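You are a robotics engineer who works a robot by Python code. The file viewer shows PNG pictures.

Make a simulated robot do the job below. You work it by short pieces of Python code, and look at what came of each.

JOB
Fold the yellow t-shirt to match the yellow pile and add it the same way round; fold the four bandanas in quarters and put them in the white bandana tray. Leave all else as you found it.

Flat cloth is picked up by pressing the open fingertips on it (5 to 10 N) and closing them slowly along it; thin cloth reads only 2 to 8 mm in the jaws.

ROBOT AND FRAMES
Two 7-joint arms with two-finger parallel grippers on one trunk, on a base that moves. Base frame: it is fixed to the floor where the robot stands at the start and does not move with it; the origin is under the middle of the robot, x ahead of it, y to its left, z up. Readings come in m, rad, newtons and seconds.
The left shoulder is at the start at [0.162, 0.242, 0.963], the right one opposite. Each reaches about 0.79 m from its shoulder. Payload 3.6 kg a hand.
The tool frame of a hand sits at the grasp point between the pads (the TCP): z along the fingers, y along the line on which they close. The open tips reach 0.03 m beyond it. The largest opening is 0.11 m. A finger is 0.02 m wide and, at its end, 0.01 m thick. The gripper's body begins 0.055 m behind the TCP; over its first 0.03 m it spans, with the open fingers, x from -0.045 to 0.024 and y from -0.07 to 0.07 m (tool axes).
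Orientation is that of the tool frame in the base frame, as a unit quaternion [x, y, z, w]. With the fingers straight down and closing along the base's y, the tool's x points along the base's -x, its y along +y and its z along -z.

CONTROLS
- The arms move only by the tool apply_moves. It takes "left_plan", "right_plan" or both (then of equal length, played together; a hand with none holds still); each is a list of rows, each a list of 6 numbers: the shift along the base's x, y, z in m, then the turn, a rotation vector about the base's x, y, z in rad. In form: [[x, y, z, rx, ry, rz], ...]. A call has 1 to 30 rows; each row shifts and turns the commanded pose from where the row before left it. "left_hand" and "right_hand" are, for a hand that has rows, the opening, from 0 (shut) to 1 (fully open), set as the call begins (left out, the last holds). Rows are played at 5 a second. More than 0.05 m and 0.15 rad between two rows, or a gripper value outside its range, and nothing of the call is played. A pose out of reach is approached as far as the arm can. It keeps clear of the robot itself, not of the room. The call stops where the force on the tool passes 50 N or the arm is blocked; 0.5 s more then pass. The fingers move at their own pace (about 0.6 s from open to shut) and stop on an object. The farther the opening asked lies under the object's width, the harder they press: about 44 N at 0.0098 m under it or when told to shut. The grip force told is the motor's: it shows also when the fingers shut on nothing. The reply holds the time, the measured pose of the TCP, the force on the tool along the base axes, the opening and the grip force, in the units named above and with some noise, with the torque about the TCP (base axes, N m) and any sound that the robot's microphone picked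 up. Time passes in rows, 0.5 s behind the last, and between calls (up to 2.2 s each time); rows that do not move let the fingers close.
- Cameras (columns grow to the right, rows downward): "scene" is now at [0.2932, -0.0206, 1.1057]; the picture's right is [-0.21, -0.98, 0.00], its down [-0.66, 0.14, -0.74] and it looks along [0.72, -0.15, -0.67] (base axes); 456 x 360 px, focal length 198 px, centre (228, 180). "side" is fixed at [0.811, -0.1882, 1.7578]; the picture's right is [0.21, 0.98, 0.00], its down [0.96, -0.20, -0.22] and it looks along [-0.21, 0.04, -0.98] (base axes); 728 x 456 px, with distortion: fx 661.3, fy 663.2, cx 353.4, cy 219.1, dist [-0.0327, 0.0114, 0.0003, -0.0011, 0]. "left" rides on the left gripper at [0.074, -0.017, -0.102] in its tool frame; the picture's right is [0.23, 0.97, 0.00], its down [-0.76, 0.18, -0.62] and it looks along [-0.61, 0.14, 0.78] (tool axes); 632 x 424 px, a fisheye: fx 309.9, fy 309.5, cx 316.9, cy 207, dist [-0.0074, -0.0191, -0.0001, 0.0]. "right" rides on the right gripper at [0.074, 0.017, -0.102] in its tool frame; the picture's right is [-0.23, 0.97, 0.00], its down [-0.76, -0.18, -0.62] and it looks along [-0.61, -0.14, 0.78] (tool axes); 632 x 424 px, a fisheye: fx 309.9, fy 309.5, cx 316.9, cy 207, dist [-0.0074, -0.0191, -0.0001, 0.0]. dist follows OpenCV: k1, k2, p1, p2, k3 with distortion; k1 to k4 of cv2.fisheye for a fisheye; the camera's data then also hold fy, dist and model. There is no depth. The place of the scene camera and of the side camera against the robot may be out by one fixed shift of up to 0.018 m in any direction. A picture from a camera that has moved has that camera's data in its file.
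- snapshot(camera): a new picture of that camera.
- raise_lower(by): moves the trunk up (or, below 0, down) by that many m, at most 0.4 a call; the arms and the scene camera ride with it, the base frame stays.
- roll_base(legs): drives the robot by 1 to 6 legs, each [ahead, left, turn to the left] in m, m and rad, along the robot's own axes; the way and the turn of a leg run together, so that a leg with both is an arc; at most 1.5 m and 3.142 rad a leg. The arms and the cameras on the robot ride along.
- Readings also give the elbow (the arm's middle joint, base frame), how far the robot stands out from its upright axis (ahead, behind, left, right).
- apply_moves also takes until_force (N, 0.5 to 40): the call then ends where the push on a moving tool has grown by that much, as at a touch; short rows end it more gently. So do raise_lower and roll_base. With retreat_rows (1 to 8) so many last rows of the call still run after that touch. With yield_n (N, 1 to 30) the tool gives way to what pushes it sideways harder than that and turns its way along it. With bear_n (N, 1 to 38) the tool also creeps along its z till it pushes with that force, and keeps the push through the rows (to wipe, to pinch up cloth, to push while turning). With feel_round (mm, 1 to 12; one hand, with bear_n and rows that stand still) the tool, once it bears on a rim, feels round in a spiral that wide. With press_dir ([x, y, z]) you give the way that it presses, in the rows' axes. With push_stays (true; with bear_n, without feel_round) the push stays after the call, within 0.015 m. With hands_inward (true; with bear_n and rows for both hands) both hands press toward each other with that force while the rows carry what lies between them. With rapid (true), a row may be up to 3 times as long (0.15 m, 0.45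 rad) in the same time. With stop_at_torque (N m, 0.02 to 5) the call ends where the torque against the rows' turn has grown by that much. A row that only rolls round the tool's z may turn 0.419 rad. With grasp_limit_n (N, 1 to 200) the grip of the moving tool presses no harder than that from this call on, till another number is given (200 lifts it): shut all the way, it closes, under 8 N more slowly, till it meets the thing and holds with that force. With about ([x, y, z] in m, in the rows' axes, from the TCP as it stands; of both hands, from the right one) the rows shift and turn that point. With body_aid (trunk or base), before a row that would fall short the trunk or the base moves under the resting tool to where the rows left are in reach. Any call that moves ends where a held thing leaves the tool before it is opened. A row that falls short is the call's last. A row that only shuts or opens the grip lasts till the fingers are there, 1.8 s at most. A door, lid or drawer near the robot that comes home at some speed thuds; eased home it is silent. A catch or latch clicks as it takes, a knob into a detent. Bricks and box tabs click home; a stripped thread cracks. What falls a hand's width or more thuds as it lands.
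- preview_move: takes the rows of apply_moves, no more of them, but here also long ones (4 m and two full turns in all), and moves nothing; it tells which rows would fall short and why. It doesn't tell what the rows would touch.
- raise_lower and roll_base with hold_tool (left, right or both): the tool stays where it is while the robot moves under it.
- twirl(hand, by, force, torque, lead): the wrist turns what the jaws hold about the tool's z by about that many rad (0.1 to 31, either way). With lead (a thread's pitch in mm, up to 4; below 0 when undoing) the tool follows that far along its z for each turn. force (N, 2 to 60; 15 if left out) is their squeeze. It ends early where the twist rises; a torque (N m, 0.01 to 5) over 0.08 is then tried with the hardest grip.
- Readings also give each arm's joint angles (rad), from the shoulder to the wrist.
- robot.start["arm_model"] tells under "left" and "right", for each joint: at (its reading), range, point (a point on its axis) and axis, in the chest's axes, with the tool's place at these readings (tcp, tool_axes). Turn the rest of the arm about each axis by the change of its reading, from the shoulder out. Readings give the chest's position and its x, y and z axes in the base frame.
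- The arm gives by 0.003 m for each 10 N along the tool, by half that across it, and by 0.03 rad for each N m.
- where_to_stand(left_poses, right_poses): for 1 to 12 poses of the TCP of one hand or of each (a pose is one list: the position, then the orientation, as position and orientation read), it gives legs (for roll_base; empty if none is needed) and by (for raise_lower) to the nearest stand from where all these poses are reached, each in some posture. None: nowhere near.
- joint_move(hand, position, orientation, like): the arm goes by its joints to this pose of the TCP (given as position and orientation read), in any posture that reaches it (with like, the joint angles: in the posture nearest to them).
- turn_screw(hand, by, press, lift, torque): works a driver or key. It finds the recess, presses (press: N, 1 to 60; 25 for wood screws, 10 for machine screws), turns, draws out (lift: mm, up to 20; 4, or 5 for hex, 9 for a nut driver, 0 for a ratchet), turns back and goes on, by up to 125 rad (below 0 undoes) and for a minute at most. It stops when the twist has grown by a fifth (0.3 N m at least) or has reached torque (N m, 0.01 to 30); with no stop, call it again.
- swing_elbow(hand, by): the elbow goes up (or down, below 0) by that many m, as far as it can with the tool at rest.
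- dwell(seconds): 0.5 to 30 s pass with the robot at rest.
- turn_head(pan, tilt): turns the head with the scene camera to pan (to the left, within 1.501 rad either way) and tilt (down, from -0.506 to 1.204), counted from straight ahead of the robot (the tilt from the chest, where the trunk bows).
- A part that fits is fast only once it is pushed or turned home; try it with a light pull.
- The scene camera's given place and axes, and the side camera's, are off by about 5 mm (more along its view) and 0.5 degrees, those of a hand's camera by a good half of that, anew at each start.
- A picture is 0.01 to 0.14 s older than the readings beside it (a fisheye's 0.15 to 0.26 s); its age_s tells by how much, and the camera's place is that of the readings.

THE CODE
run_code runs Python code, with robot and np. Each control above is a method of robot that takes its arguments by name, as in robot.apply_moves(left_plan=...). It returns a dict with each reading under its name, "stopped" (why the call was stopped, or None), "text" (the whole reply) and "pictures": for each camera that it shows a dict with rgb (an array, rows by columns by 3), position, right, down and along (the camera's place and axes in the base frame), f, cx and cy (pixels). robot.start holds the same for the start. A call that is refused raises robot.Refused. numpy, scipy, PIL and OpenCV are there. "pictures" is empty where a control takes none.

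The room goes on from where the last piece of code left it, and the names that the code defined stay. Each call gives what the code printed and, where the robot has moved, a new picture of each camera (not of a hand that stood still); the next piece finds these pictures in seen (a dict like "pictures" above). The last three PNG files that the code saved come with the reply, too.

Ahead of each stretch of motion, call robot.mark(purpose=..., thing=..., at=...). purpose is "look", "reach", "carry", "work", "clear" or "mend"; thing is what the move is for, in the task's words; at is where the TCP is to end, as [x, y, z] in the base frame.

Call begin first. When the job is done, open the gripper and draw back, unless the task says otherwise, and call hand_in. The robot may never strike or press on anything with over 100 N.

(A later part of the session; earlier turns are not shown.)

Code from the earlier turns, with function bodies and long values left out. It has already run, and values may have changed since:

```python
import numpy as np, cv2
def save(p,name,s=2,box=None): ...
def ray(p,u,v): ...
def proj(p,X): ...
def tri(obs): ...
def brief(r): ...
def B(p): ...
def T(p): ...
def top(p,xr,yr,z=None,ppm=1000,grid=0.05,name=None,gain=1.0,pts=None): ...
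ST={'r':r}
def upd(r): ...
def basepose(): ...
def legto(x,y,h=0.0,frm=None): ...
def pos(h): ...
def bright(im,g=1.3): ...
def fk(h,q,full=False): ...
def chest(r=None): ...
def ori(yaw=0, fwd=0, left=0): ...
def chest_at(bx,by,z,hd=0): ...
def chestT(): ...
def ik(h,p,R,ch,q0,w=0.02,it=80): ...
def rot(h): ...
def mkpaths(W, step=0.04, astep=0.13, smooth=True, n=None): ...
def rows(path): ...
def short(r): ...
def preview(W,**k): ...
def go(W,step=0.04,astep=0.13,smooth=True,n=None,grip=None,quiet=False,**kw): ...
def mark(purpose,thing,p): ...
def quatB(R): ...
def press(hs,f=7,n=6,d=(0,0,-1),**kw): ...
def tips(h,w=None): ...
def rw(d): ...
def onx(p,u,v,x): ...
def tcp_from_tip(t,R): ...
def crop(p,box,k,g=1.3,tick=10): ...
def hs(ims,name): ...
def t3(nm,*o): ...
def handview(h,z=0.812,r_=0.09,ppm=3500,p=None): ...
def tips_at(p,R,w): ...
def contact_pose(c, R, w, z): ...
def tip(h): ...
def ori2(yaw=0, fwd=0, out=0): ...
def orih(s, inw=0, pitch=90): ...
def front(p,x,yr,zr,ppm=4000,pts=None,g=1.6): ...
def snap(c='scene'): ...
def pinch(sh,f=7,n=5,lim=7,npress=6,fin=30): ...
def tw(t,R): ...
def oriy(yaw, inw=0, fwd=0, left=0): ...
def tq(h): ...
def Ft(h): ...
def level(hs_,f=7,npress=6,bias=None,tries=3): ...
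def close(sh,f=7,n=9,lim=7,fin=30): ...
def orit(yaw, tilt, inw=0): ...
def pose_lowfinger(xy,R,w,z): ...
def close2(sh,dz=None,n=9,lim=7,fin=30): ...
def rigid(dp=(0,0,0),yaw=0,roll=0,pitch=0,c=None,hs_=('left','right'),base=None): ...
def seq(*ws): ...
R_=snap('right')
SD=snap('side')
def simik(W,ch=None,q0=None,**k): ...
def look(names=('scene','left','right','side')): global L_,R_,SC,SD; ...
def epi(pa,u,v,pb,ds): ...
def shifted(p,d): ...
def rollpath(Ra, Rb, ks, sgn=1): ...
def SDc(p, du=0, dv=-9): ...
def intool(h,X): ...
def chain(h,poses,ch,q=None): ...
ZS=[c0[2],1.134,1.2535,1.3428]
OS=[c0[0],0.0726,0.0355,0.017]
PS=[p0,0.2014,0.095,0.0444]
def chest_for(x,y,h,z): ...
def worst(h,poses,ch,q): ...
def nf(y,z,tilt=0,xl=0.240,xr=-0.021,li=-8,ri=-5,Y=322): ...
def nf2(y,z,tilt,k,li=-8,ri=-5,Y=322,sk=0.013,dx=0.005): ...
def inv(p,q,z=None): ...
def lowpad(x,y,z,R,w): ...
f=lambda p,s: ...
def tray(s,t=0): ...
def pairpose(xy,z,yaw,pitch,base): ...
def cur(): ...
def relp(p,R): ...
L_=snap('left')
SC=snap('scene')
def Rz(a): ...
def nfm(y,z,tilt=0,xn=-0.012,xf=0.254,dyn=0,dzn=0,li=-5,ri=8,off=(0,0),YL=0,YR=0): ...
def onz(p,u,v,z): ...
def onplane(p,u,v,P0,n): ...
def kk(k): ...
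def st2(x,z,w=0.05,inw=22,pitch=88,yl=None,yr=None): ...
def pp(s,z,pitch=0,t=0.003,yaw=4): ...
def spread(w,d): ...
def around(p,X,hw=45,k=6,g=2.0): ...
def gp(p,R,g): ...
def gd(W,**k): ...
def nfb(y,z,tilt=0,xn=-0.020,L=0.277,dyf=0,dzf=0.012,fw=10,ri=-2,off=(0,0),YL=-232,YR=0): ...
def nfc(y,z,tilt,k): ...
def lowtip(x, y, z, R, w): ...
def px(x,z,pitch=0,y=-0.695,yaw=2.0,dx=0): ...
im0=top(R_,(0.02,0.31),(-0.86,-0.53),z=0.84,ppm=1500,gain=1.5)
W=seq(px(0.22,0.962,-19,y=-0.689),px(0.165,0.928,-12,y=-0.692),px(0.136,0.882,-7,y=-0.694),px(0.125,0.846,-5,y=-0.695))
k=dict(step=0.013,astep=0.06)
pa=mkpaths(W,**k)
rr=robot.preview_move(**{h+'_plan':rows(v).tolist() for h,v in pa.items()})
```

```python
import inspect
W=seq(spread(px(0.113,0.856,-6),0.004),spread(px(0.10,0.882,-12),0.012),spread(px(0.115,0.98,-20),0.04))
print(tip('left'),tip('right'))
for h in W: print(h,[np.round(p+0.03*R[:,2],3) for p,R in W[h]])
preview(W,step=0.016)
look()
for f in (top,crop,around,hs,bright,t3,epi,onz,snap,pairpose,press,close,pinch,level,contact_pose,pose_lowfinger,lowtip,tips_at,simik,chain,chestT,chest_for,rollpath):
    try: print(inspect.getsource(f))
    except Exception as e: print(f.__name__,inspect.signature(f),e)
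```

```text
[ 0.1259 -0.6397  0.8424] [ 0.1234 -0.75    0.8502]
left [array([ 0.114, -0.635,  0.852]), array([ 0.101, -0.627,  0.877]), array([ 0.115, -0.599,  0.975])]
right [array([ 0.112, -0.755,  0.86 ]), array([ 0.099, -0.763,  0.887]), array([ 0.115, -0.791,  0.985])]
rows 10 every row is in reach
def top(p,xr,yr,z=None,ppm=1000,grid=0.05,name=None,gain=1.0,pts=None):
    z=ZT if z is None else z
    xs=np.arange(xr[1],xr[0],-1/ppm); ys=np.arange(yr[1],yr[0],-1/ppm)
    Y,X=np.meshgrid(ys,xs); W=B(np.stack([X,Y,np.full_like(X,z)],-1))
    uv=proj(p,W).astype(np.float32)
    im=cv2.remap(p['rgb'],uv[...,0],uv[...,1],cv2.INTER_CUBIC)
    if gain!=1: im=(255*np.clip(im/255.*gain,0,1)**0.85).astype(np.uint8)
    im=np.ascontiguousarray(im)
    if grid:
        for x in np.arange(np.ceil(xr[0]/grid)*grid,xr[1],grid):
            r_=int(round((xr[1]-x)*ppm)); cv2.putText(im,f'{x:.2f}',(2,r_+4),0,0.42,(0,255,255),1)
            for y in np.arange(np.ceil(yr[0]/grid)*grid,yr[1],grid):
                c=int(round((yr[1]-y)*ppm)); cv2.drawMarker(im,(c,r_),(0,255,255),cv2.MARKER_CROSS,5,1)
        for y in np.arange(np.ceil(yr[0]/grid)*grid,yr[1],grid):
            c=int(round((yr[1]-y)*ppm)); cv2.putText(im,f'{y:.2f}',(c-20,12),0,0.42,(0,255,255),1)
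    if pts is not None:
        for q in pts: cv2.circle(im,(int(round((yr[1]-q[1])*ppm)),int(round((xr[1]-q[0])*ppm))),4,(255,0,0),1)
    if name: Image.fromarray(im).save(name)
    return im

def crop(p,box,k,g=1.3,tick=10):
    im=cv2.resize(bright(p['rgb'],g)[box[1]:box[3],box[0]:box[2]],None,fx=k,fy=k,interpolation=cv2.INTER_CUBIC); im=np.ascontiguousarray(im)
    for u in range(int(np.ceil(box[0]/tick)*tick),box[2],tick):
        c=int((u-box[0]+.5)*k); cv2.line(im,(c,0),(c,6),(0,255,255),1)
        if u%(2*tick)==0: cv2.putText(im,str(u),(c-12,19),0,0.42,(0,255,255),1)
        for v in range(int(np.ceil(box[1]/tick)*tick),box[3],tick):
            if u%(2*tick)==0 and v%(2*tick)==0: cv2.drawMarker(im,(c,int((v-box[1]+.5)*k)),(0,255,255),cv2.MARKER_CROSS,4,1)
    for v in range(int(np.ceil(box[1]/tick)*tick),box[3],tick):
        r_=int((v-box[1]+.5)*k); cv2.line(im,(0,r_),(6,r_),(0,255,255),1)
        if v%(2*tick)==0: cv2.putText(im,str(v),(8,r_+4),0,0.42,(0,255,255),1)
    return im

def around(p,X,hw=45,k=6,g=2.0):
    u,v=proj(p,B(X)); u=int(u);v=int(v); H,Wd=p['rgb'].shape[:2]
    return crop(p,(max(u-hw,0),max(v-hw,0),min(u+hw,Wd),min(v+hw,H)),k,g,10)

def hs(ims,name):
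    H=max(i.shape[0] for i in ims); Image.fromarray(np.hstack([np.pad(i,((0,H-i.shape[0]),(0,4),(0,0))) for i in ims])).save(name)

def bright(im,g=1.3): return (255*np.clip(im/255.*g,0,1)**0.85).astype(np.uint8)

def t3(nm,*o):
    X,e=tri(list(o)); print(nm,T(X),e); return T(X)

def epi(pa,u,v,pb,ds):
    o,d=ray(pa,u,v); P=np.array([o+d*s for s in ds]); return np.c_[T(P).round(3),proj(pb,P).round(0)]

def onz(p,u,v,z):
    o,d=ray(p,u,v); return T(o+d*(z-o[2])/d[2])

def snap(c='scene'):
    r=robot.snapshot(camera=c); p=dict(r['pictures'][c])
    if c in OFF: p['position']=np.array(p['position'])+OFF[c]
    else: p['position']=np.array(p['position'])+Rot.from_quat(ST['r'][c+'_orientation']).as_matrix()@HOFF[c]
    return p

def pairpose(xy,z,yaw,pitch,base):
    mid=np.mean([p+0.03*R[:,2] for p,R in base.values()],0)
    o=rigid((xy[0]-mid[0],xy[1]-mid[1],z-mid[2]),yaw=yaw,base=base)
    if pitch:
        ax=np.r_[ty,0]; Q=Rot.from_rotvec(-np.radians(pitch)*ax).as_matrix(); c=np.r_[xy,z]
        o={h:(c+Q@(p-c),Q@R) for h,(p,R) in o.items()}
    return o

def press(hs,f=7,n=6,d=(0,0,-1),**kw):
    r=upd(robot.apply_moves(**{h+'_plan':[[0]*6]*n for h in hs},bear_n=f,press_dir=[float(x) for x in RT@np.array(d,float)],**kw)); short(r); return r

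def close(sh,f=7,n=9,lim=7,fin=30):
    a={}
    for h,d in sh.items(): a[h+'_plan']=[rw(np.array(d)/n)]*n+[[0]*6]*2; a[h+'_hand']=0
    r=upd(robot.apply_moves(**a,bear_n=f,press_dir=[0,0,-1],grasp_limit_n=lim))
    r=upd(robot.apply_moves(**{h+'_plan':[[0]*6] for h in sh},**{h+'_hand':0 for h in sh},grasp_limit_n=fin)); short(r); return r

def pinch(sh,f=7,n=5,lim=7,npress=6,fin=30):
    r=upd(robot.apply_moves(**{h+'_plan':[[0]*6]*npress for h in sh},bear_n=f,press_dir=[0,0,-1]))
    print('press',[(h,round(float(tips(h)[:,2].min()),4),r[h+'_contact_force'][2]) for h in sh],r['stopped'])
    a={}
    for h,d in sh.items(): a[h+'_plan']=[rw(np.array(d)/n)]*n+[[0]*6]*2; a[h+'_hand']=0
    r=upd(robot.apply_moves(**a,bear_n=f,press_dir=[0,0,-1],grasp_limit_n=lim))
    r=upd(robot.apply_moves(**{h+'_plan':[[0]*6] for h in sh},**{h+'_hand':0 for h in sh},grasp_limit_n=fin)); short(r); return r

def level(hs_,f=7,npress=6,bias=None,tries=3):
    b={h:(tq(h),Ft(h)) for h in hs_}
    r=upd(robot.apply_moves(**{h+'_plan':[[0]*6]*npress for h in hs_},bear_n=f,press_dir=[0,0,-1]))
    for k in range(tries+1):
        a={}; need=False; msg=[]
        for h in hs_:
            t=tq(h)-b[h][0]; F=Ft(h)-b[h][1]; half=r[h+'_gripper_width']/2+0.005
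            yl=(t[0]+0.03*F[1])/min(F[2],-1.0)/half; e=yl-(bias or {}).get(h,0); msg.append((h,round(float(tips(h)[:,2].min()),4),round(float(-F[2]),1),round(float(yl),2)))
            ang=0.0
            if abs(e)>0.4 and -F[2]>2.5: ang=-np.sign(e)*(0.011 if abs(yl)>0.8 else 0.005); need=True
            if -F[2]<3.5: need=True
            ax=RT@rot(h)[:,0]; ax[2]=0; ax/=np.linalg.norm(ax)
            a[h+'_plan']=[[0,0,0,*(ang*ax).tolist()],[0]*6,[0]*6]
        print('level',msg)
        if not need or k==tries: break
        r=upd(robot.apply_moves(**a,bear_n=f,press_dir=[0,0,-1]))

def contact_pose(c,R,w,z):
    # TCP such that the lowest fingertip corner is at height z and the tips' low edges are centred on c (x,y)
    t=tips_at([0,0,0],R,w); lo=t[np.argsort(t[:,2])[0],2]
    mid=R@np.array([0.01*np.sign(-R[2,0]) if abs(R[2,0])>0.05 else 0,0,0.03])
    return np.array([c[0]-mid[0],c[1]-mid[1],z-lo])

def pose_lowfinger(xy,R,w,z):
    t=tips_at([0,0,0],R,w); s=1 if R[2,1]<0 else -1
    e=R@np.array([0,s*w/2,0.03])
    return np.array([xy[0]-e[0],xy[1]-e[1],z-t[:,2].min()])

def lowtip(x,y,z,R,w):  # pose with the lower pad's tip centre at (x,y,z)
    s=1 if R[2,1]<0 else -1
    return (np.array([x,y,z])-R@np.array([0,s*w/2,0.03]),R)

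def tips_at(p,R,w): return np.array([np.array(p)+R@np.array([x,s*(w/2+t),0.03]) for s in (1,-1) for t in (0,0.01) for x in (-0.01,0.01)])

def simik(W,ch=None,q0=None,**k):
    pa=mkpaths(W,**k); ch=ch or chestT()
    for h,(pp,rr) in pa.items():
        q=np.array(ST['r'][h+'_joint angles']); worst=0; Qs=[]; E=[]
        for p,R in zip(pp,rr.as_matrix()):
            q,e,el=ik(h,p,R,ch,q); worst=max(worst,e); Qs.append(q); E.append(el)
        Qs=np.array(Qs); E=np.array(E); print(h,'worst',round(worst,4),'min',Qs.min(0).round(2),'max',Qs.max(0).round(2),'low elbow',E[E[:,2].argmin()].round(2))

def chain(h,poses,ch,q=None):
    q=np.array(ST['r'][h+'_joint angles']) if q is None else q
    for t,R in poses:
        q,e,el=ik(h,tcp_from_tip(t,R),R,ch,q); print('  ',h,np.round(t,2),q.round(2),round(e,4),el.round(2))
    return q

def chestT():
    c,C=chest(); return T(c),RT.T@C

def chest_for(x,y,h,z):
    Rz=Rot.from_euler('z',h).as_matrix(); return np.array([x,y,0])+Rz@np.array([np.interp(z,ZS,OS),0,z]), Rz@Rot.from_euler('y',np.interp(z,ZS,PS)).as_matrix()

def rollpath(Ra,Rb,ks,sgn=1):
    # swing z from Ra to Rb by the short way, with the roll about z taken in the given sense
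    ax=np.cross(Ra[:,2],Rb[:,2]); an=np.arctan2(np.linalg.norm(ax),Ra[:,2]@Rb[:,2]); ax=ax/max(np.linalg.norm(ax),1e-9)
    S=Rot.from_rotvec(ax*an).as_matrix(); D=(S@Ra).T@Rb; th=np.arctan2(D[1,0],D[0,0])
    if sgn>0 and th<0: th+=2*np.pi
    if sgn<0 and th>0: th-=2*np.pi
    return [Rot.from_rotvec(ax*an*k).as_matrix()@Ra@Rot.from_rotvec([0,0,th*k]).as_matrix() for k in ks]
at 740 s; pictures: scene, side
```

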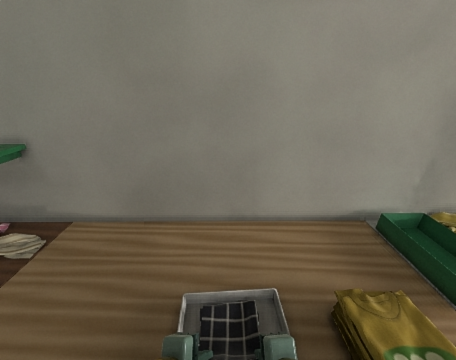

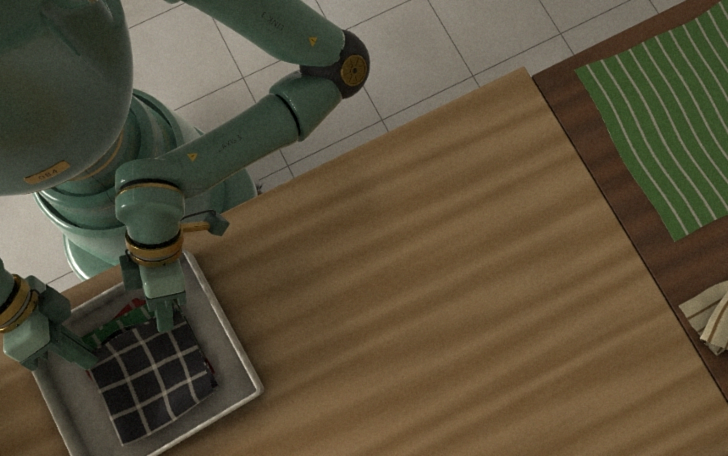

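```python
mark('clear','black bandana',W['right'][-1][0])
r=upd(robot.apply_moves(left_plan=[[0]*6],right_plan=[[0]*6],left_hand=0.015/0.11,right_hand=0.015/0.11)); short(r)
r=go(W,step=0.016)
look()
hs([top(SD,(0.0,0.35),(-0.87,-0.52),z=0.84,ppm=1600,gain=1.8)],'a.png')
hs([bright(L_['rgb'],1.6),bright(R_['rgb'],1.6)],'b.png')
```

```text
t=740.8 stop=None
  L p=[ 0.1093 -0.629   0.8653] z=[ 0.55 -0.36 -0.76] y=[0.82 0.03 0.58] F=[0.5 0.9 0.1] w=0.0154 g=0.0
  R p=[ 0.1062 -0.7552  0.8747] z=[ 0.59  0.17 -0.79] y=[-0.8  -0.04 -0.6 ] F=[-0.7  0.3 -0.1] w=0.0151 g=0.0
left joints allow a turn about the tool's z of: [4.363, -2.793]
right joints allow a turn about the tool's z of: [3.142, -4.538]
t=743.4 stop=None
  L p=[ 0.1058 -0.5881  1.001 ] z=[ 0.34 -0.36 -0.87] y=[0.94 0.04 0.35] F=[0.3 0.7 0.2] w=0.0154 g=0.1
  R p=[ 0.1036 -0.7951  1.0119] z=[ 0.37  0.16 -0.91] y=[-0.92 -0.04 -0.38] F=[-0.4  0.1 -0.4] w=0.0151 g=0.1
left joints allow a turn about the tool's z of: [3.491, -2.443]
right joints allow a turn about the tool's z of: [2.269, -4.014]
at 743 s; pictures: scene, right, left, side, a.png, b.png
```

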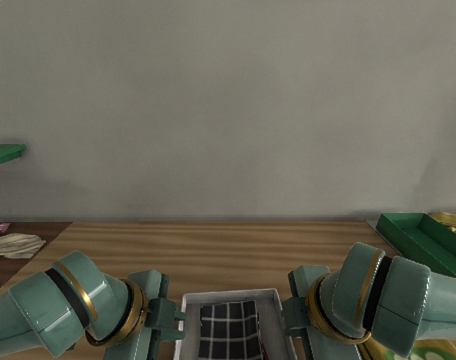

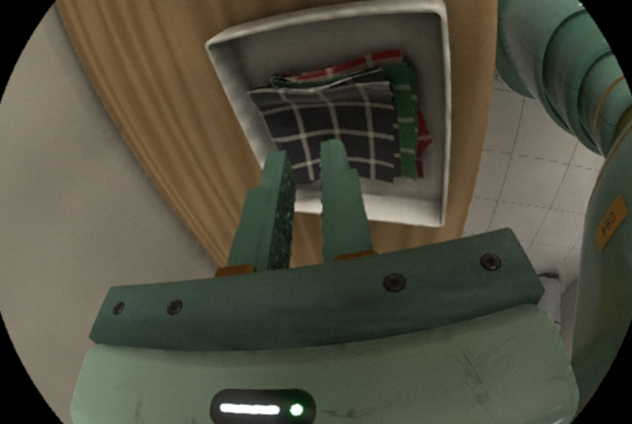

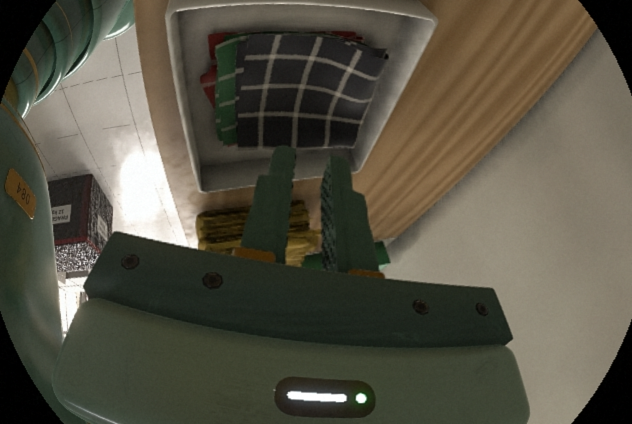

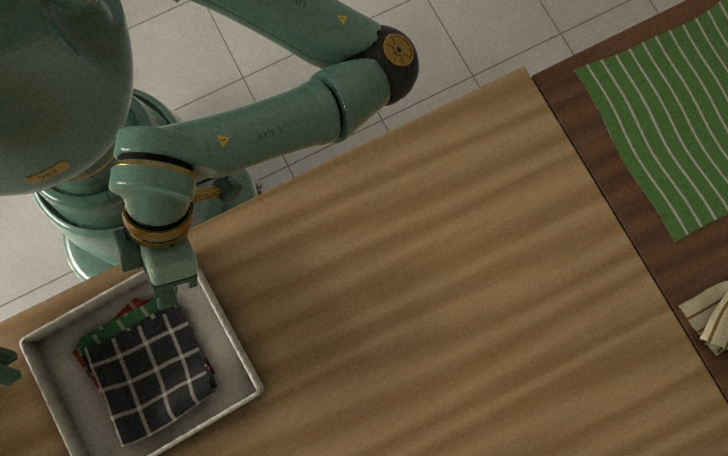

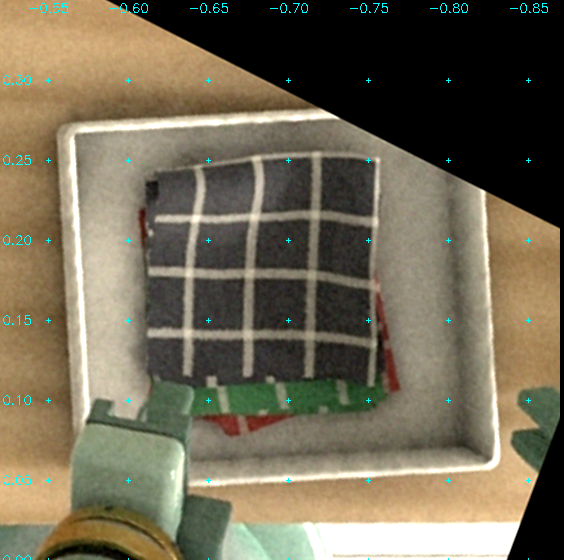

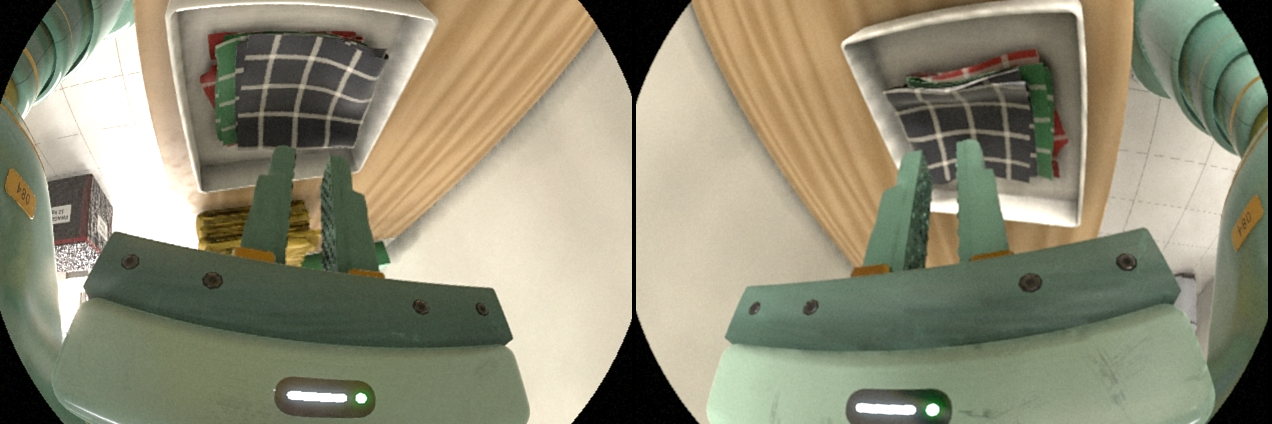

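```python
robot.mark(purpose='look',thing='blue bandana',at=[float(x) for x in B(pos('right'))])
r=upd(robot.turn_head(pan=-1.15,tilt=0.35))
print(r['text'])
SC=snap('scene')
hs([crop(SC,(0,0,456,360),3,1.5,20)],'a.png')
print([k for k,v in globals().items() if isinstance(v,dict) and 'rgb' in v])
```

```text
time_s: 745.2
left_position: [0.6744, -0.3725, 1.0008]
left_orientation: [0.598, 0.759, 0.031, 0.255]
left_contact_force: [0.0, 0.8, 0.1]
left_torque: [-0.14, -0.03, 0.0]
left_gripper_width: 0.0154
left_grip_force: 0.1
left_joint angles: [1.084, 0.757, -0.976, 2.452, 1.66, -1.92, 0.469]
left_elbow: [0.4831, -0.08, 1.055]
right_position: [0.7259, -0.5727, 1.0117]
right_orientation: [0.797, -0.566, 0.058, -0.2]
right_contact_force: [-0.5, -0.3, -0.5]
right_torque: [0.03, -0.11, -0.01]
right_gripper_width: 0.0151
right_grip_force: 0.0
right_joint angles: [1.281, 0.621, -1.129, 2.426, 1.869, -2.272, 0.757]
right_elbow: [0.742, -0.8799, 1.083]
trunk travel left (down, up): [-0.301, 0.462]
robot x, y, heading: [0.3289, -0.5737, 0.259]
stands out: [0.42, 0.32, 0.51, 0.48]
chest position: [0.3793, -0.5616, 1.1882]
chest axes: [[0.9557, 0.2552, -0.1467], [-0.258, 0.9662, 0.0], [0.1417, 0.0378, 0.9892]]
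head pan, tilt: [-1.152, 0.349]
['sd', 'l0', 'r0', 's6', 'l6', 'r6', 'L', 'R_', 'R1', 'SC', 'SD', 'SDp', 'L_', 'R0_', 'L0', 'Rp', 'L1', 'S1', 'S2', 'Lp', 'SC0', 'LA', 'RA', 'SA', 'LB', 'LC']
at 745 s; pictures: scene, side, a.png
```

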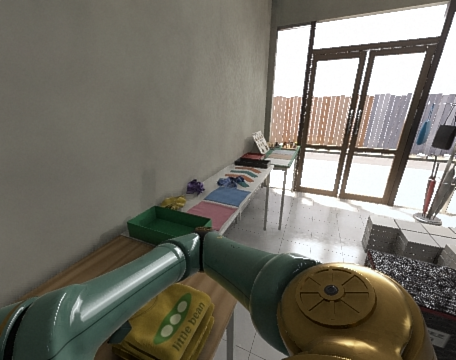

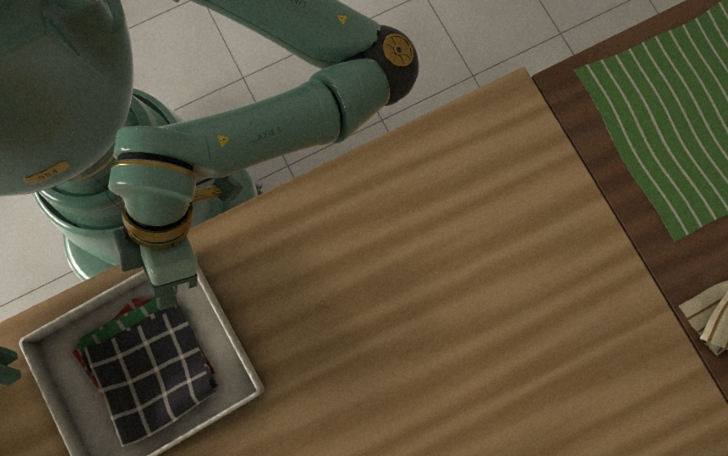

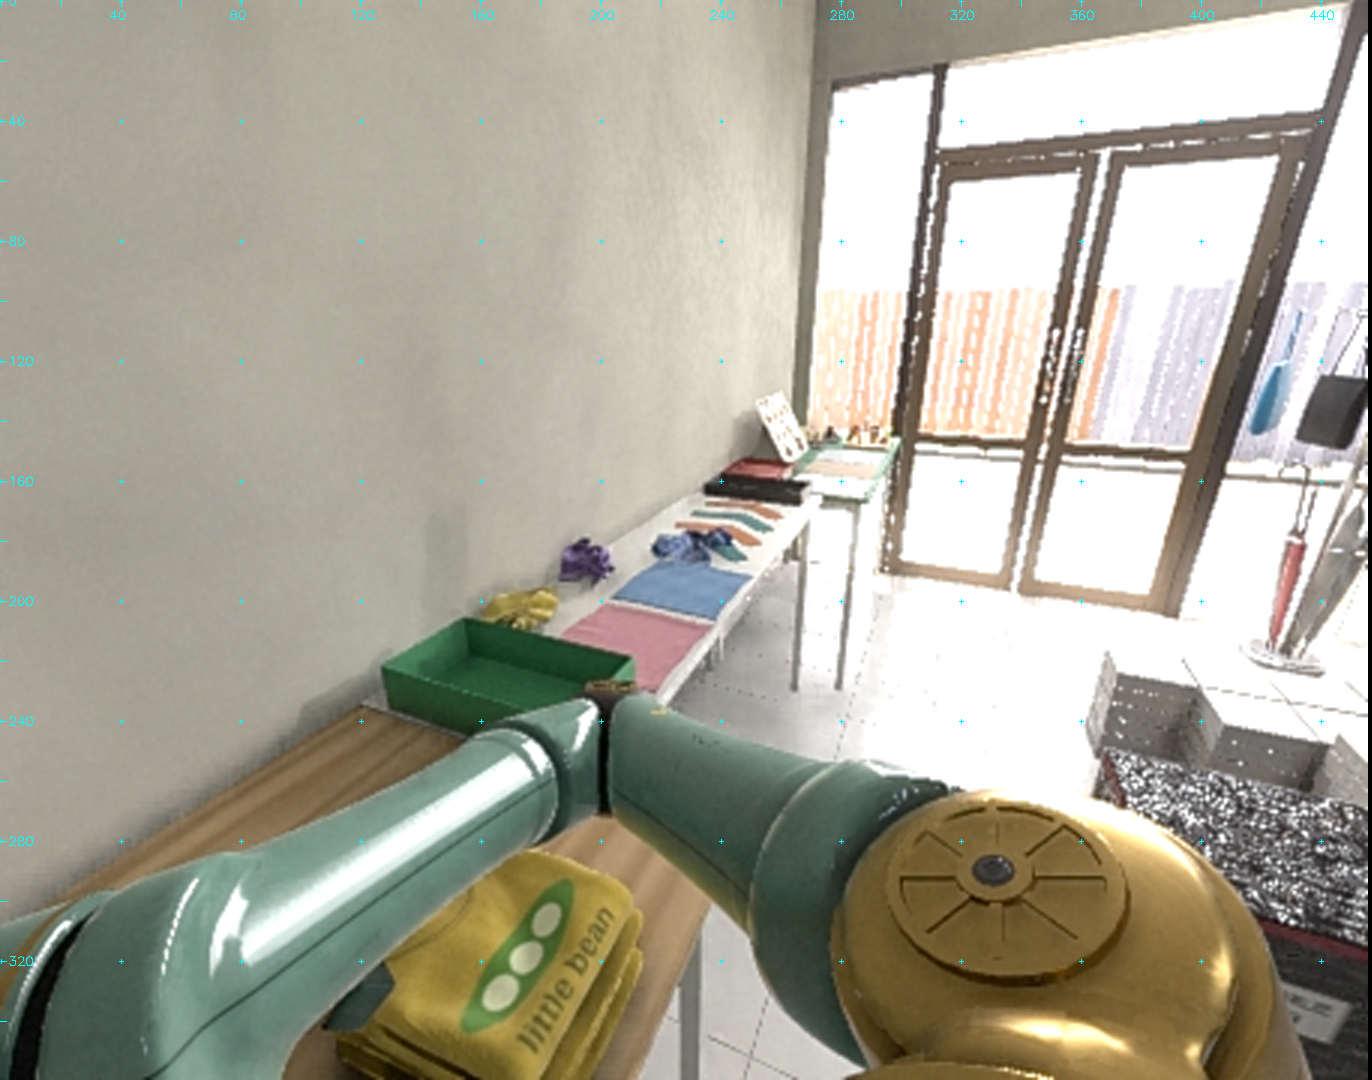

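```python
print(T(SC['position']))
a=top(SC,(-0.1,0.7),(-3.2,-1.2),z=0.80,ppm=600,grid=0.2,gain=1.2)
b=top(SC,(-1.5,0.7),(-3.4,-0.9),z=0.0,ppm=350,grid=0.25,gain=1.0)
hs([a],'a.png'); hs([b],'b.png')
hs([crop(SC,(340,190,456,360),5,1.5,10),crop(L_,(20,130,150,320),4,1.5,10),crop(SC,(190,155,280,215),7,1.2,10)],'c.png')
```

```text
[-0.1522 -0.7899  1.3757]
at 745 s; pictures: a.png, b.png, c.png
```

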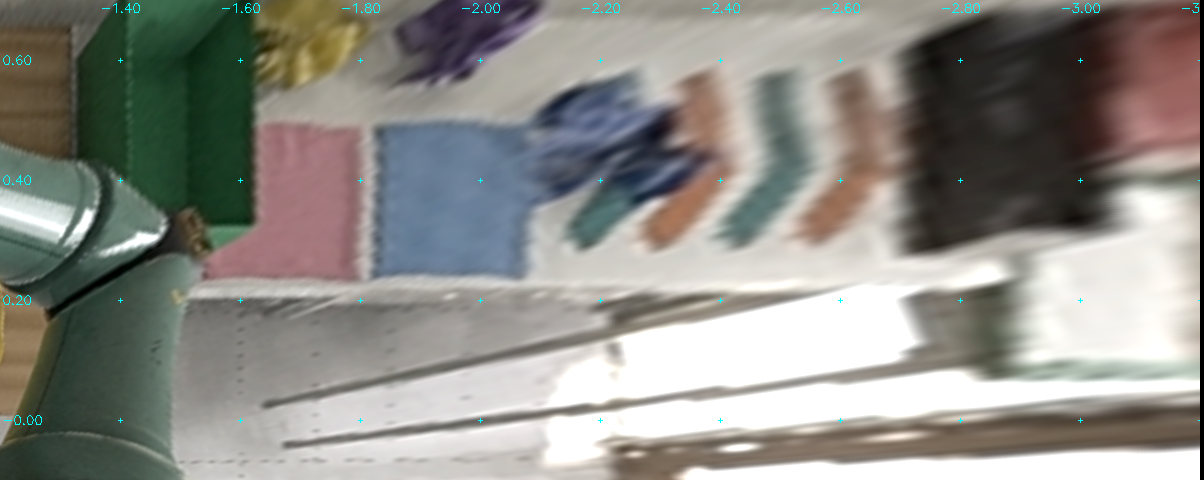

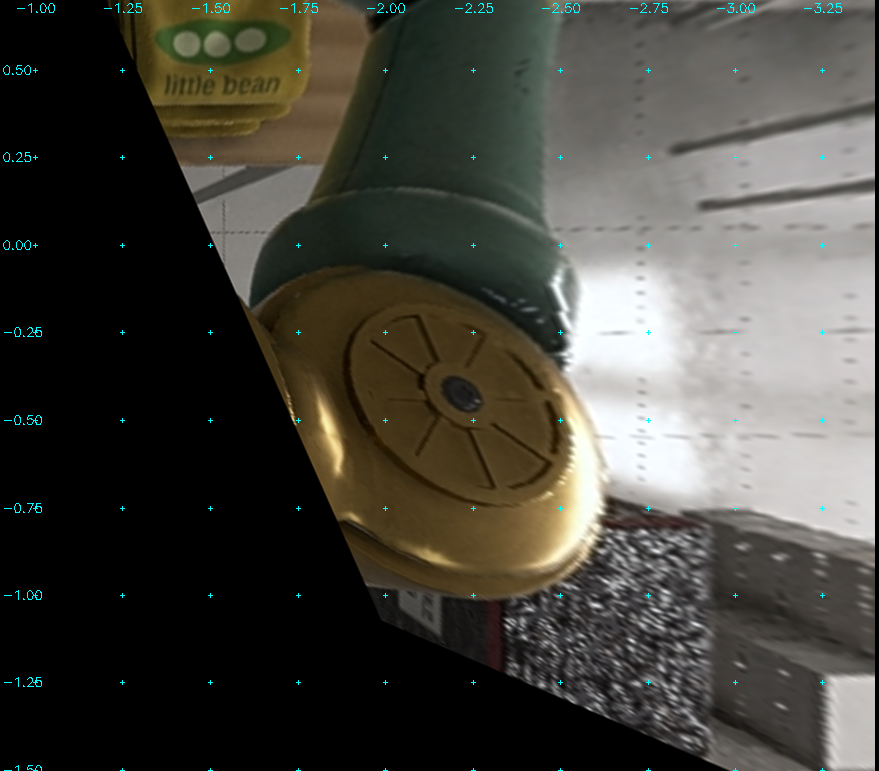

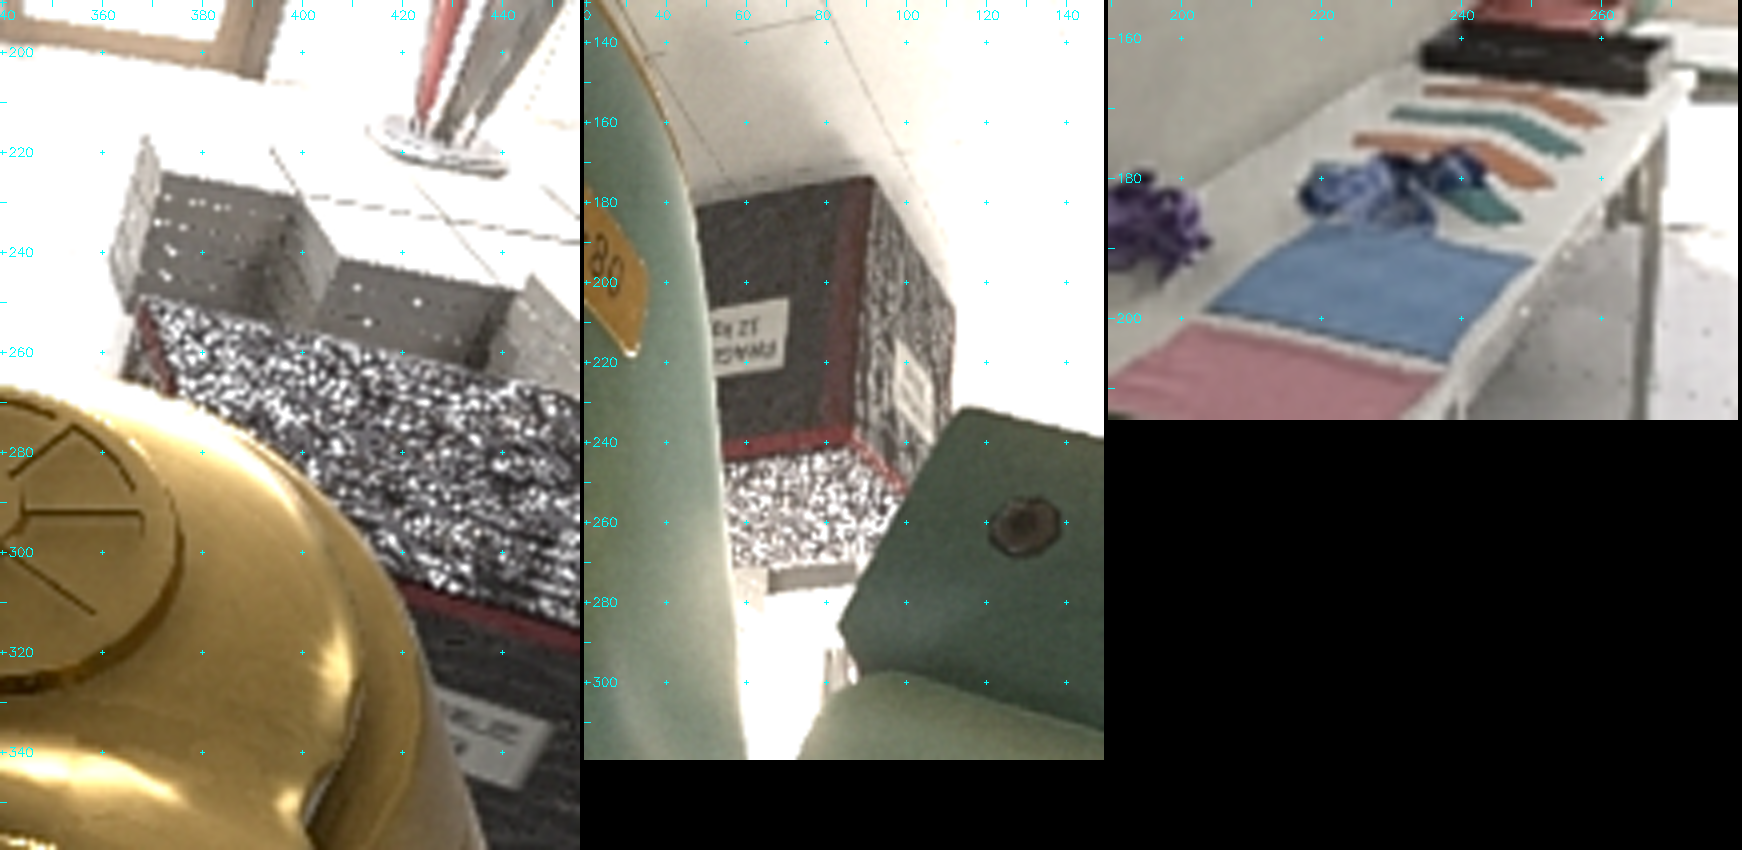

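```python
print(onz(L_,91,173,0),onz(L_,112,207,0),onz(L_,48,181,0))
print(onz(SC,367,249,0.35),onz(SC,367,249,0.4),onz(SC,364,258,0))
print(robot.start['text'][:3000])
print(ZS,OS,PS)
```

```text
[-0.6008 -1.8544  0.    ] [-0.5921 -2.2485  0.    ] [-0.9171 -1.8579  0.    ]
[-0.6286 -2.3733  0.35  ] [-0.6054 -2.2961  0.4   ] [-0.7382 -2.7467  0.    ]
time_s: 0.0
left_position: [0.4596, 0.1613, 0.9727]
left_orientation: [-0.004, 1.0, -0.001, 0.003]
left_contact_force: [0.0, 0.0, 0.0]
left_torque: [0.0, 0.0, 0.0]
left_gripper_width: 0.1099
left_grip_force: 0.0
left_joint angles: [2.651, 0.738, -1.656, 2.033, 2.866, -2.063, 2.012]
left_elbow: [0.3601, 0.4299, 1.116]
right_position: [0.4203, -0.219, 0.9735]
right_orientation: [-0.002, 1.0, 0.001, 0.004]
right_contact_force: [0.0, 0.0, 0.0]
right_torque: [0.0, 0.0, 0.0]
right_gripper_width: 0.1099
right_grip_force: 0.0
right_joint angles: [2.44, 0.948, -1.328, 2.194, -1.89, 2.405, -2.683]
right_elbow: [0.3431, -0.4789, 1.0601]
trunk travel left (down, up): [-0.084, 0.679]
robot x, y, heading: [0.002, 0.0002, 0.001]
stands out: [0.52, 0.27, 0.49, 0.55]
chest position: [0.1447, 0.0001, 0.9701]
chest axes: [[0.9162, 0.0, -0.4007], [0.0, 1.0, 0.0], [0.4007, 0.0, 0.9162]]
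head pan, tilt: [-0.208, 0.74]
[np.float64(0.9701), 1.134, 1.2535, 1.3428] [np.float64(0.1447), 0.0726, 0.0355, 0.017] [0.4122807360938427, 0.2014, 0.095, 0.0444]
at 745 s; pictures: none, as the robot has not moved
```

```python
l1=legto(-0.28,-1.36,0.0); l2=legto(-0.08,-2.17,0.0,frm=(-0.28,-1.36,0.0))
print(l1,l2)
mark('reach','blue bandana',(0.305,-2.27,1.01))
r=upd(robot.roll_base(legs=[l1,l2])); short(r); print(basepose())
r=upd(robot.turn_head(pan=0.0,tilt=0.65))
look()
hs([crop(SC,(120,80,340,280),5,1.6,10)],'a.png')
hs([bright(L_['rgb'],1.4),bright(R_['rgb'],1.4)],'b.png')
```

```text
[0.0014856107829911685, -0.6671054074510424, 0.003699999999999981] [0.2, -0.8099999999999998, 0.0]
t=753.5 stop=None
  L p=[ 0.3156 -2.0332  1.0009] z=[ 0.35 -0.36 -0.87] y=[0.93 0.05 0.35] F=[0.3 0.7 0.2] w=0.0154 g=0.1
  R p=[ 0.3153 -2.2404  1.0119] z=[ 0.37  0.16 -0.91] y=[-0.92 -0.05 -0.38] F=[-0.9 -0.1 -0.2] w=0.0151 g=0.1
[-0.0697 -2.1414  0.0083]
at 755 s; pictures: scene, right, left, side, a.png, b.png
```

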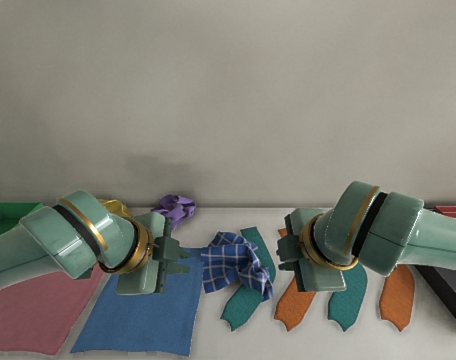

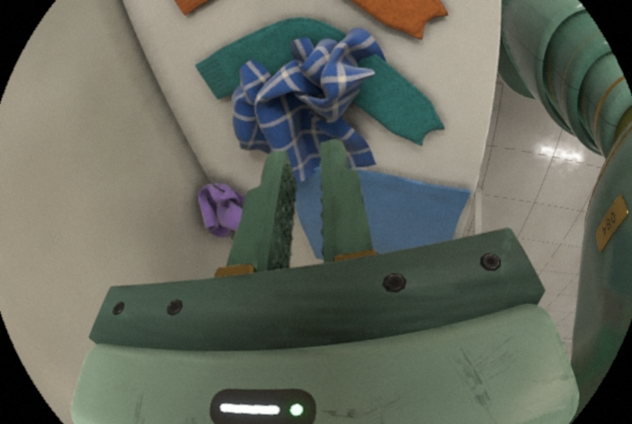

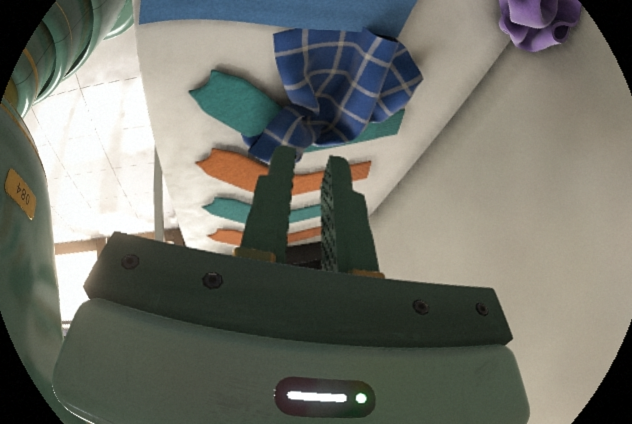

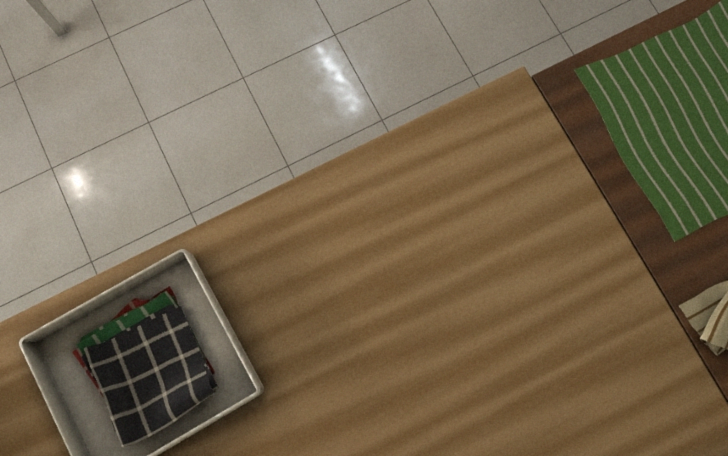

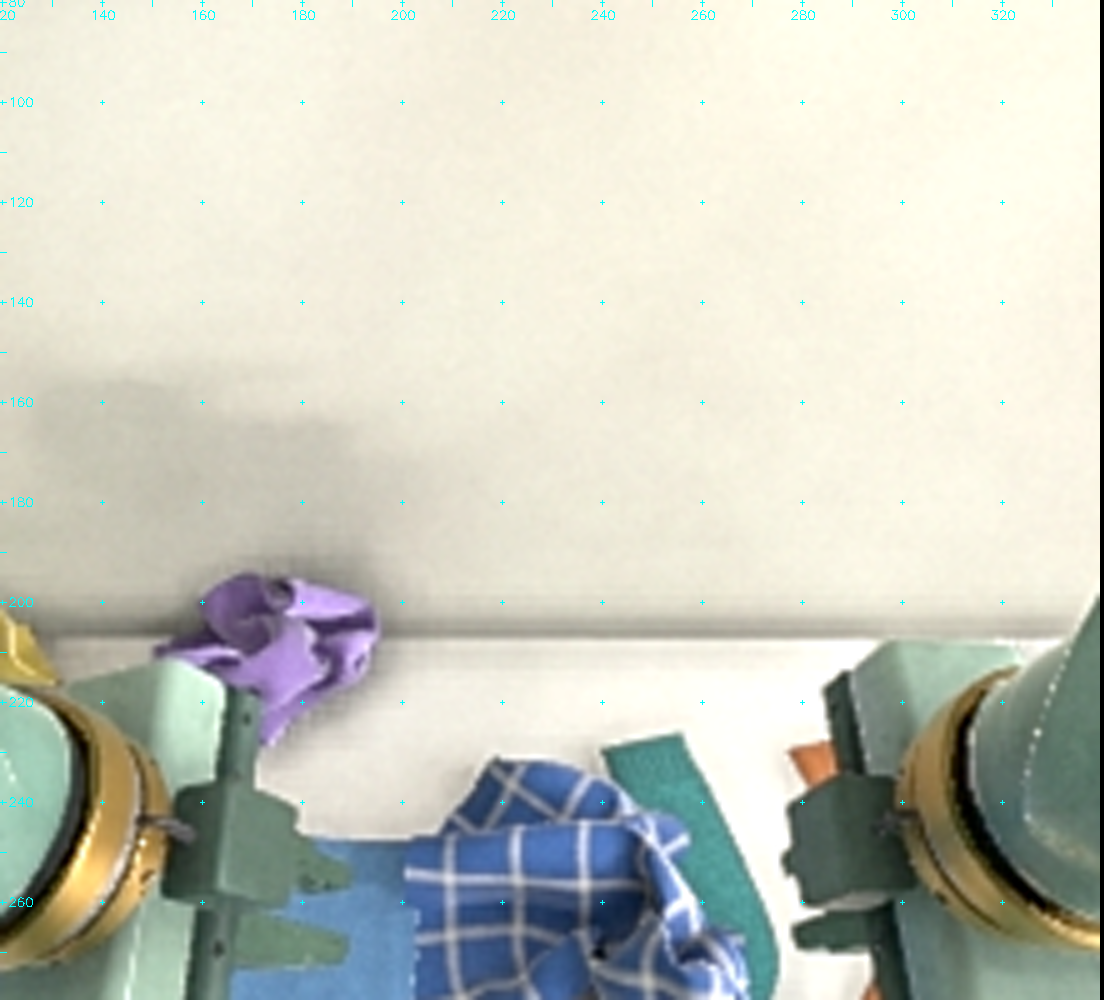

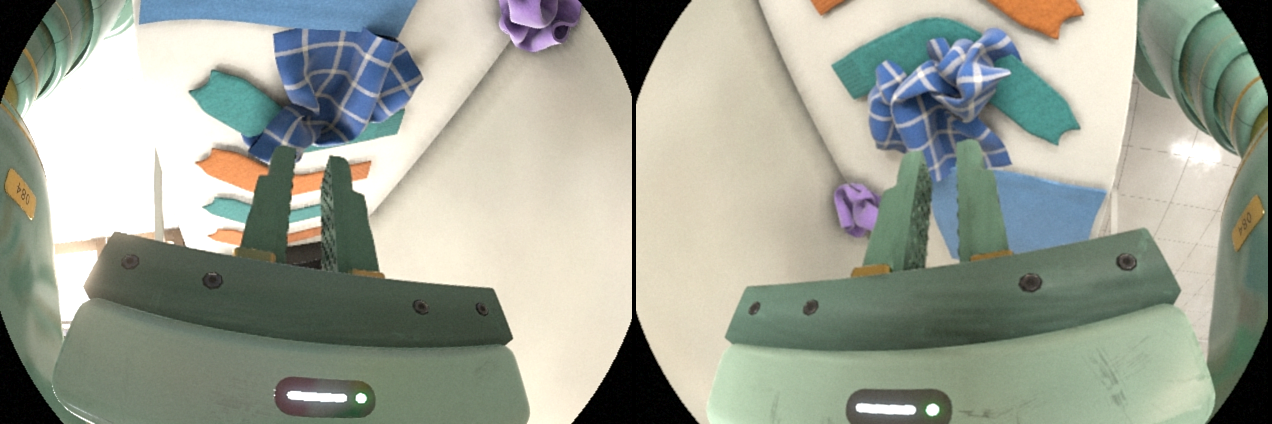

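```python
def snapn(c,n=6):
    ps=[snap(c) for _ in range(n)]; p=ps[-1]; p['rgb']=np.mean([q['rgb'].astype(float) for q in ps],0).round().astype(np.uint8); return p
SC=snapn('scene'); L_=snapn('left'); R_=snapn('right')
SCb,Lb,Rb=SC,L_,R_
hs([crop(L_,(230,10,440,180),6,1.6,10)],'a.png')
hs([crop(R_,(215,10,405,195),6,1.6,10)],'b.png')
hs([crop(SC,(185,215,295,320),9,1.6,10)],'c.png')
```

```text
at 755 s; pictures: a.png, b.png, c.png
```

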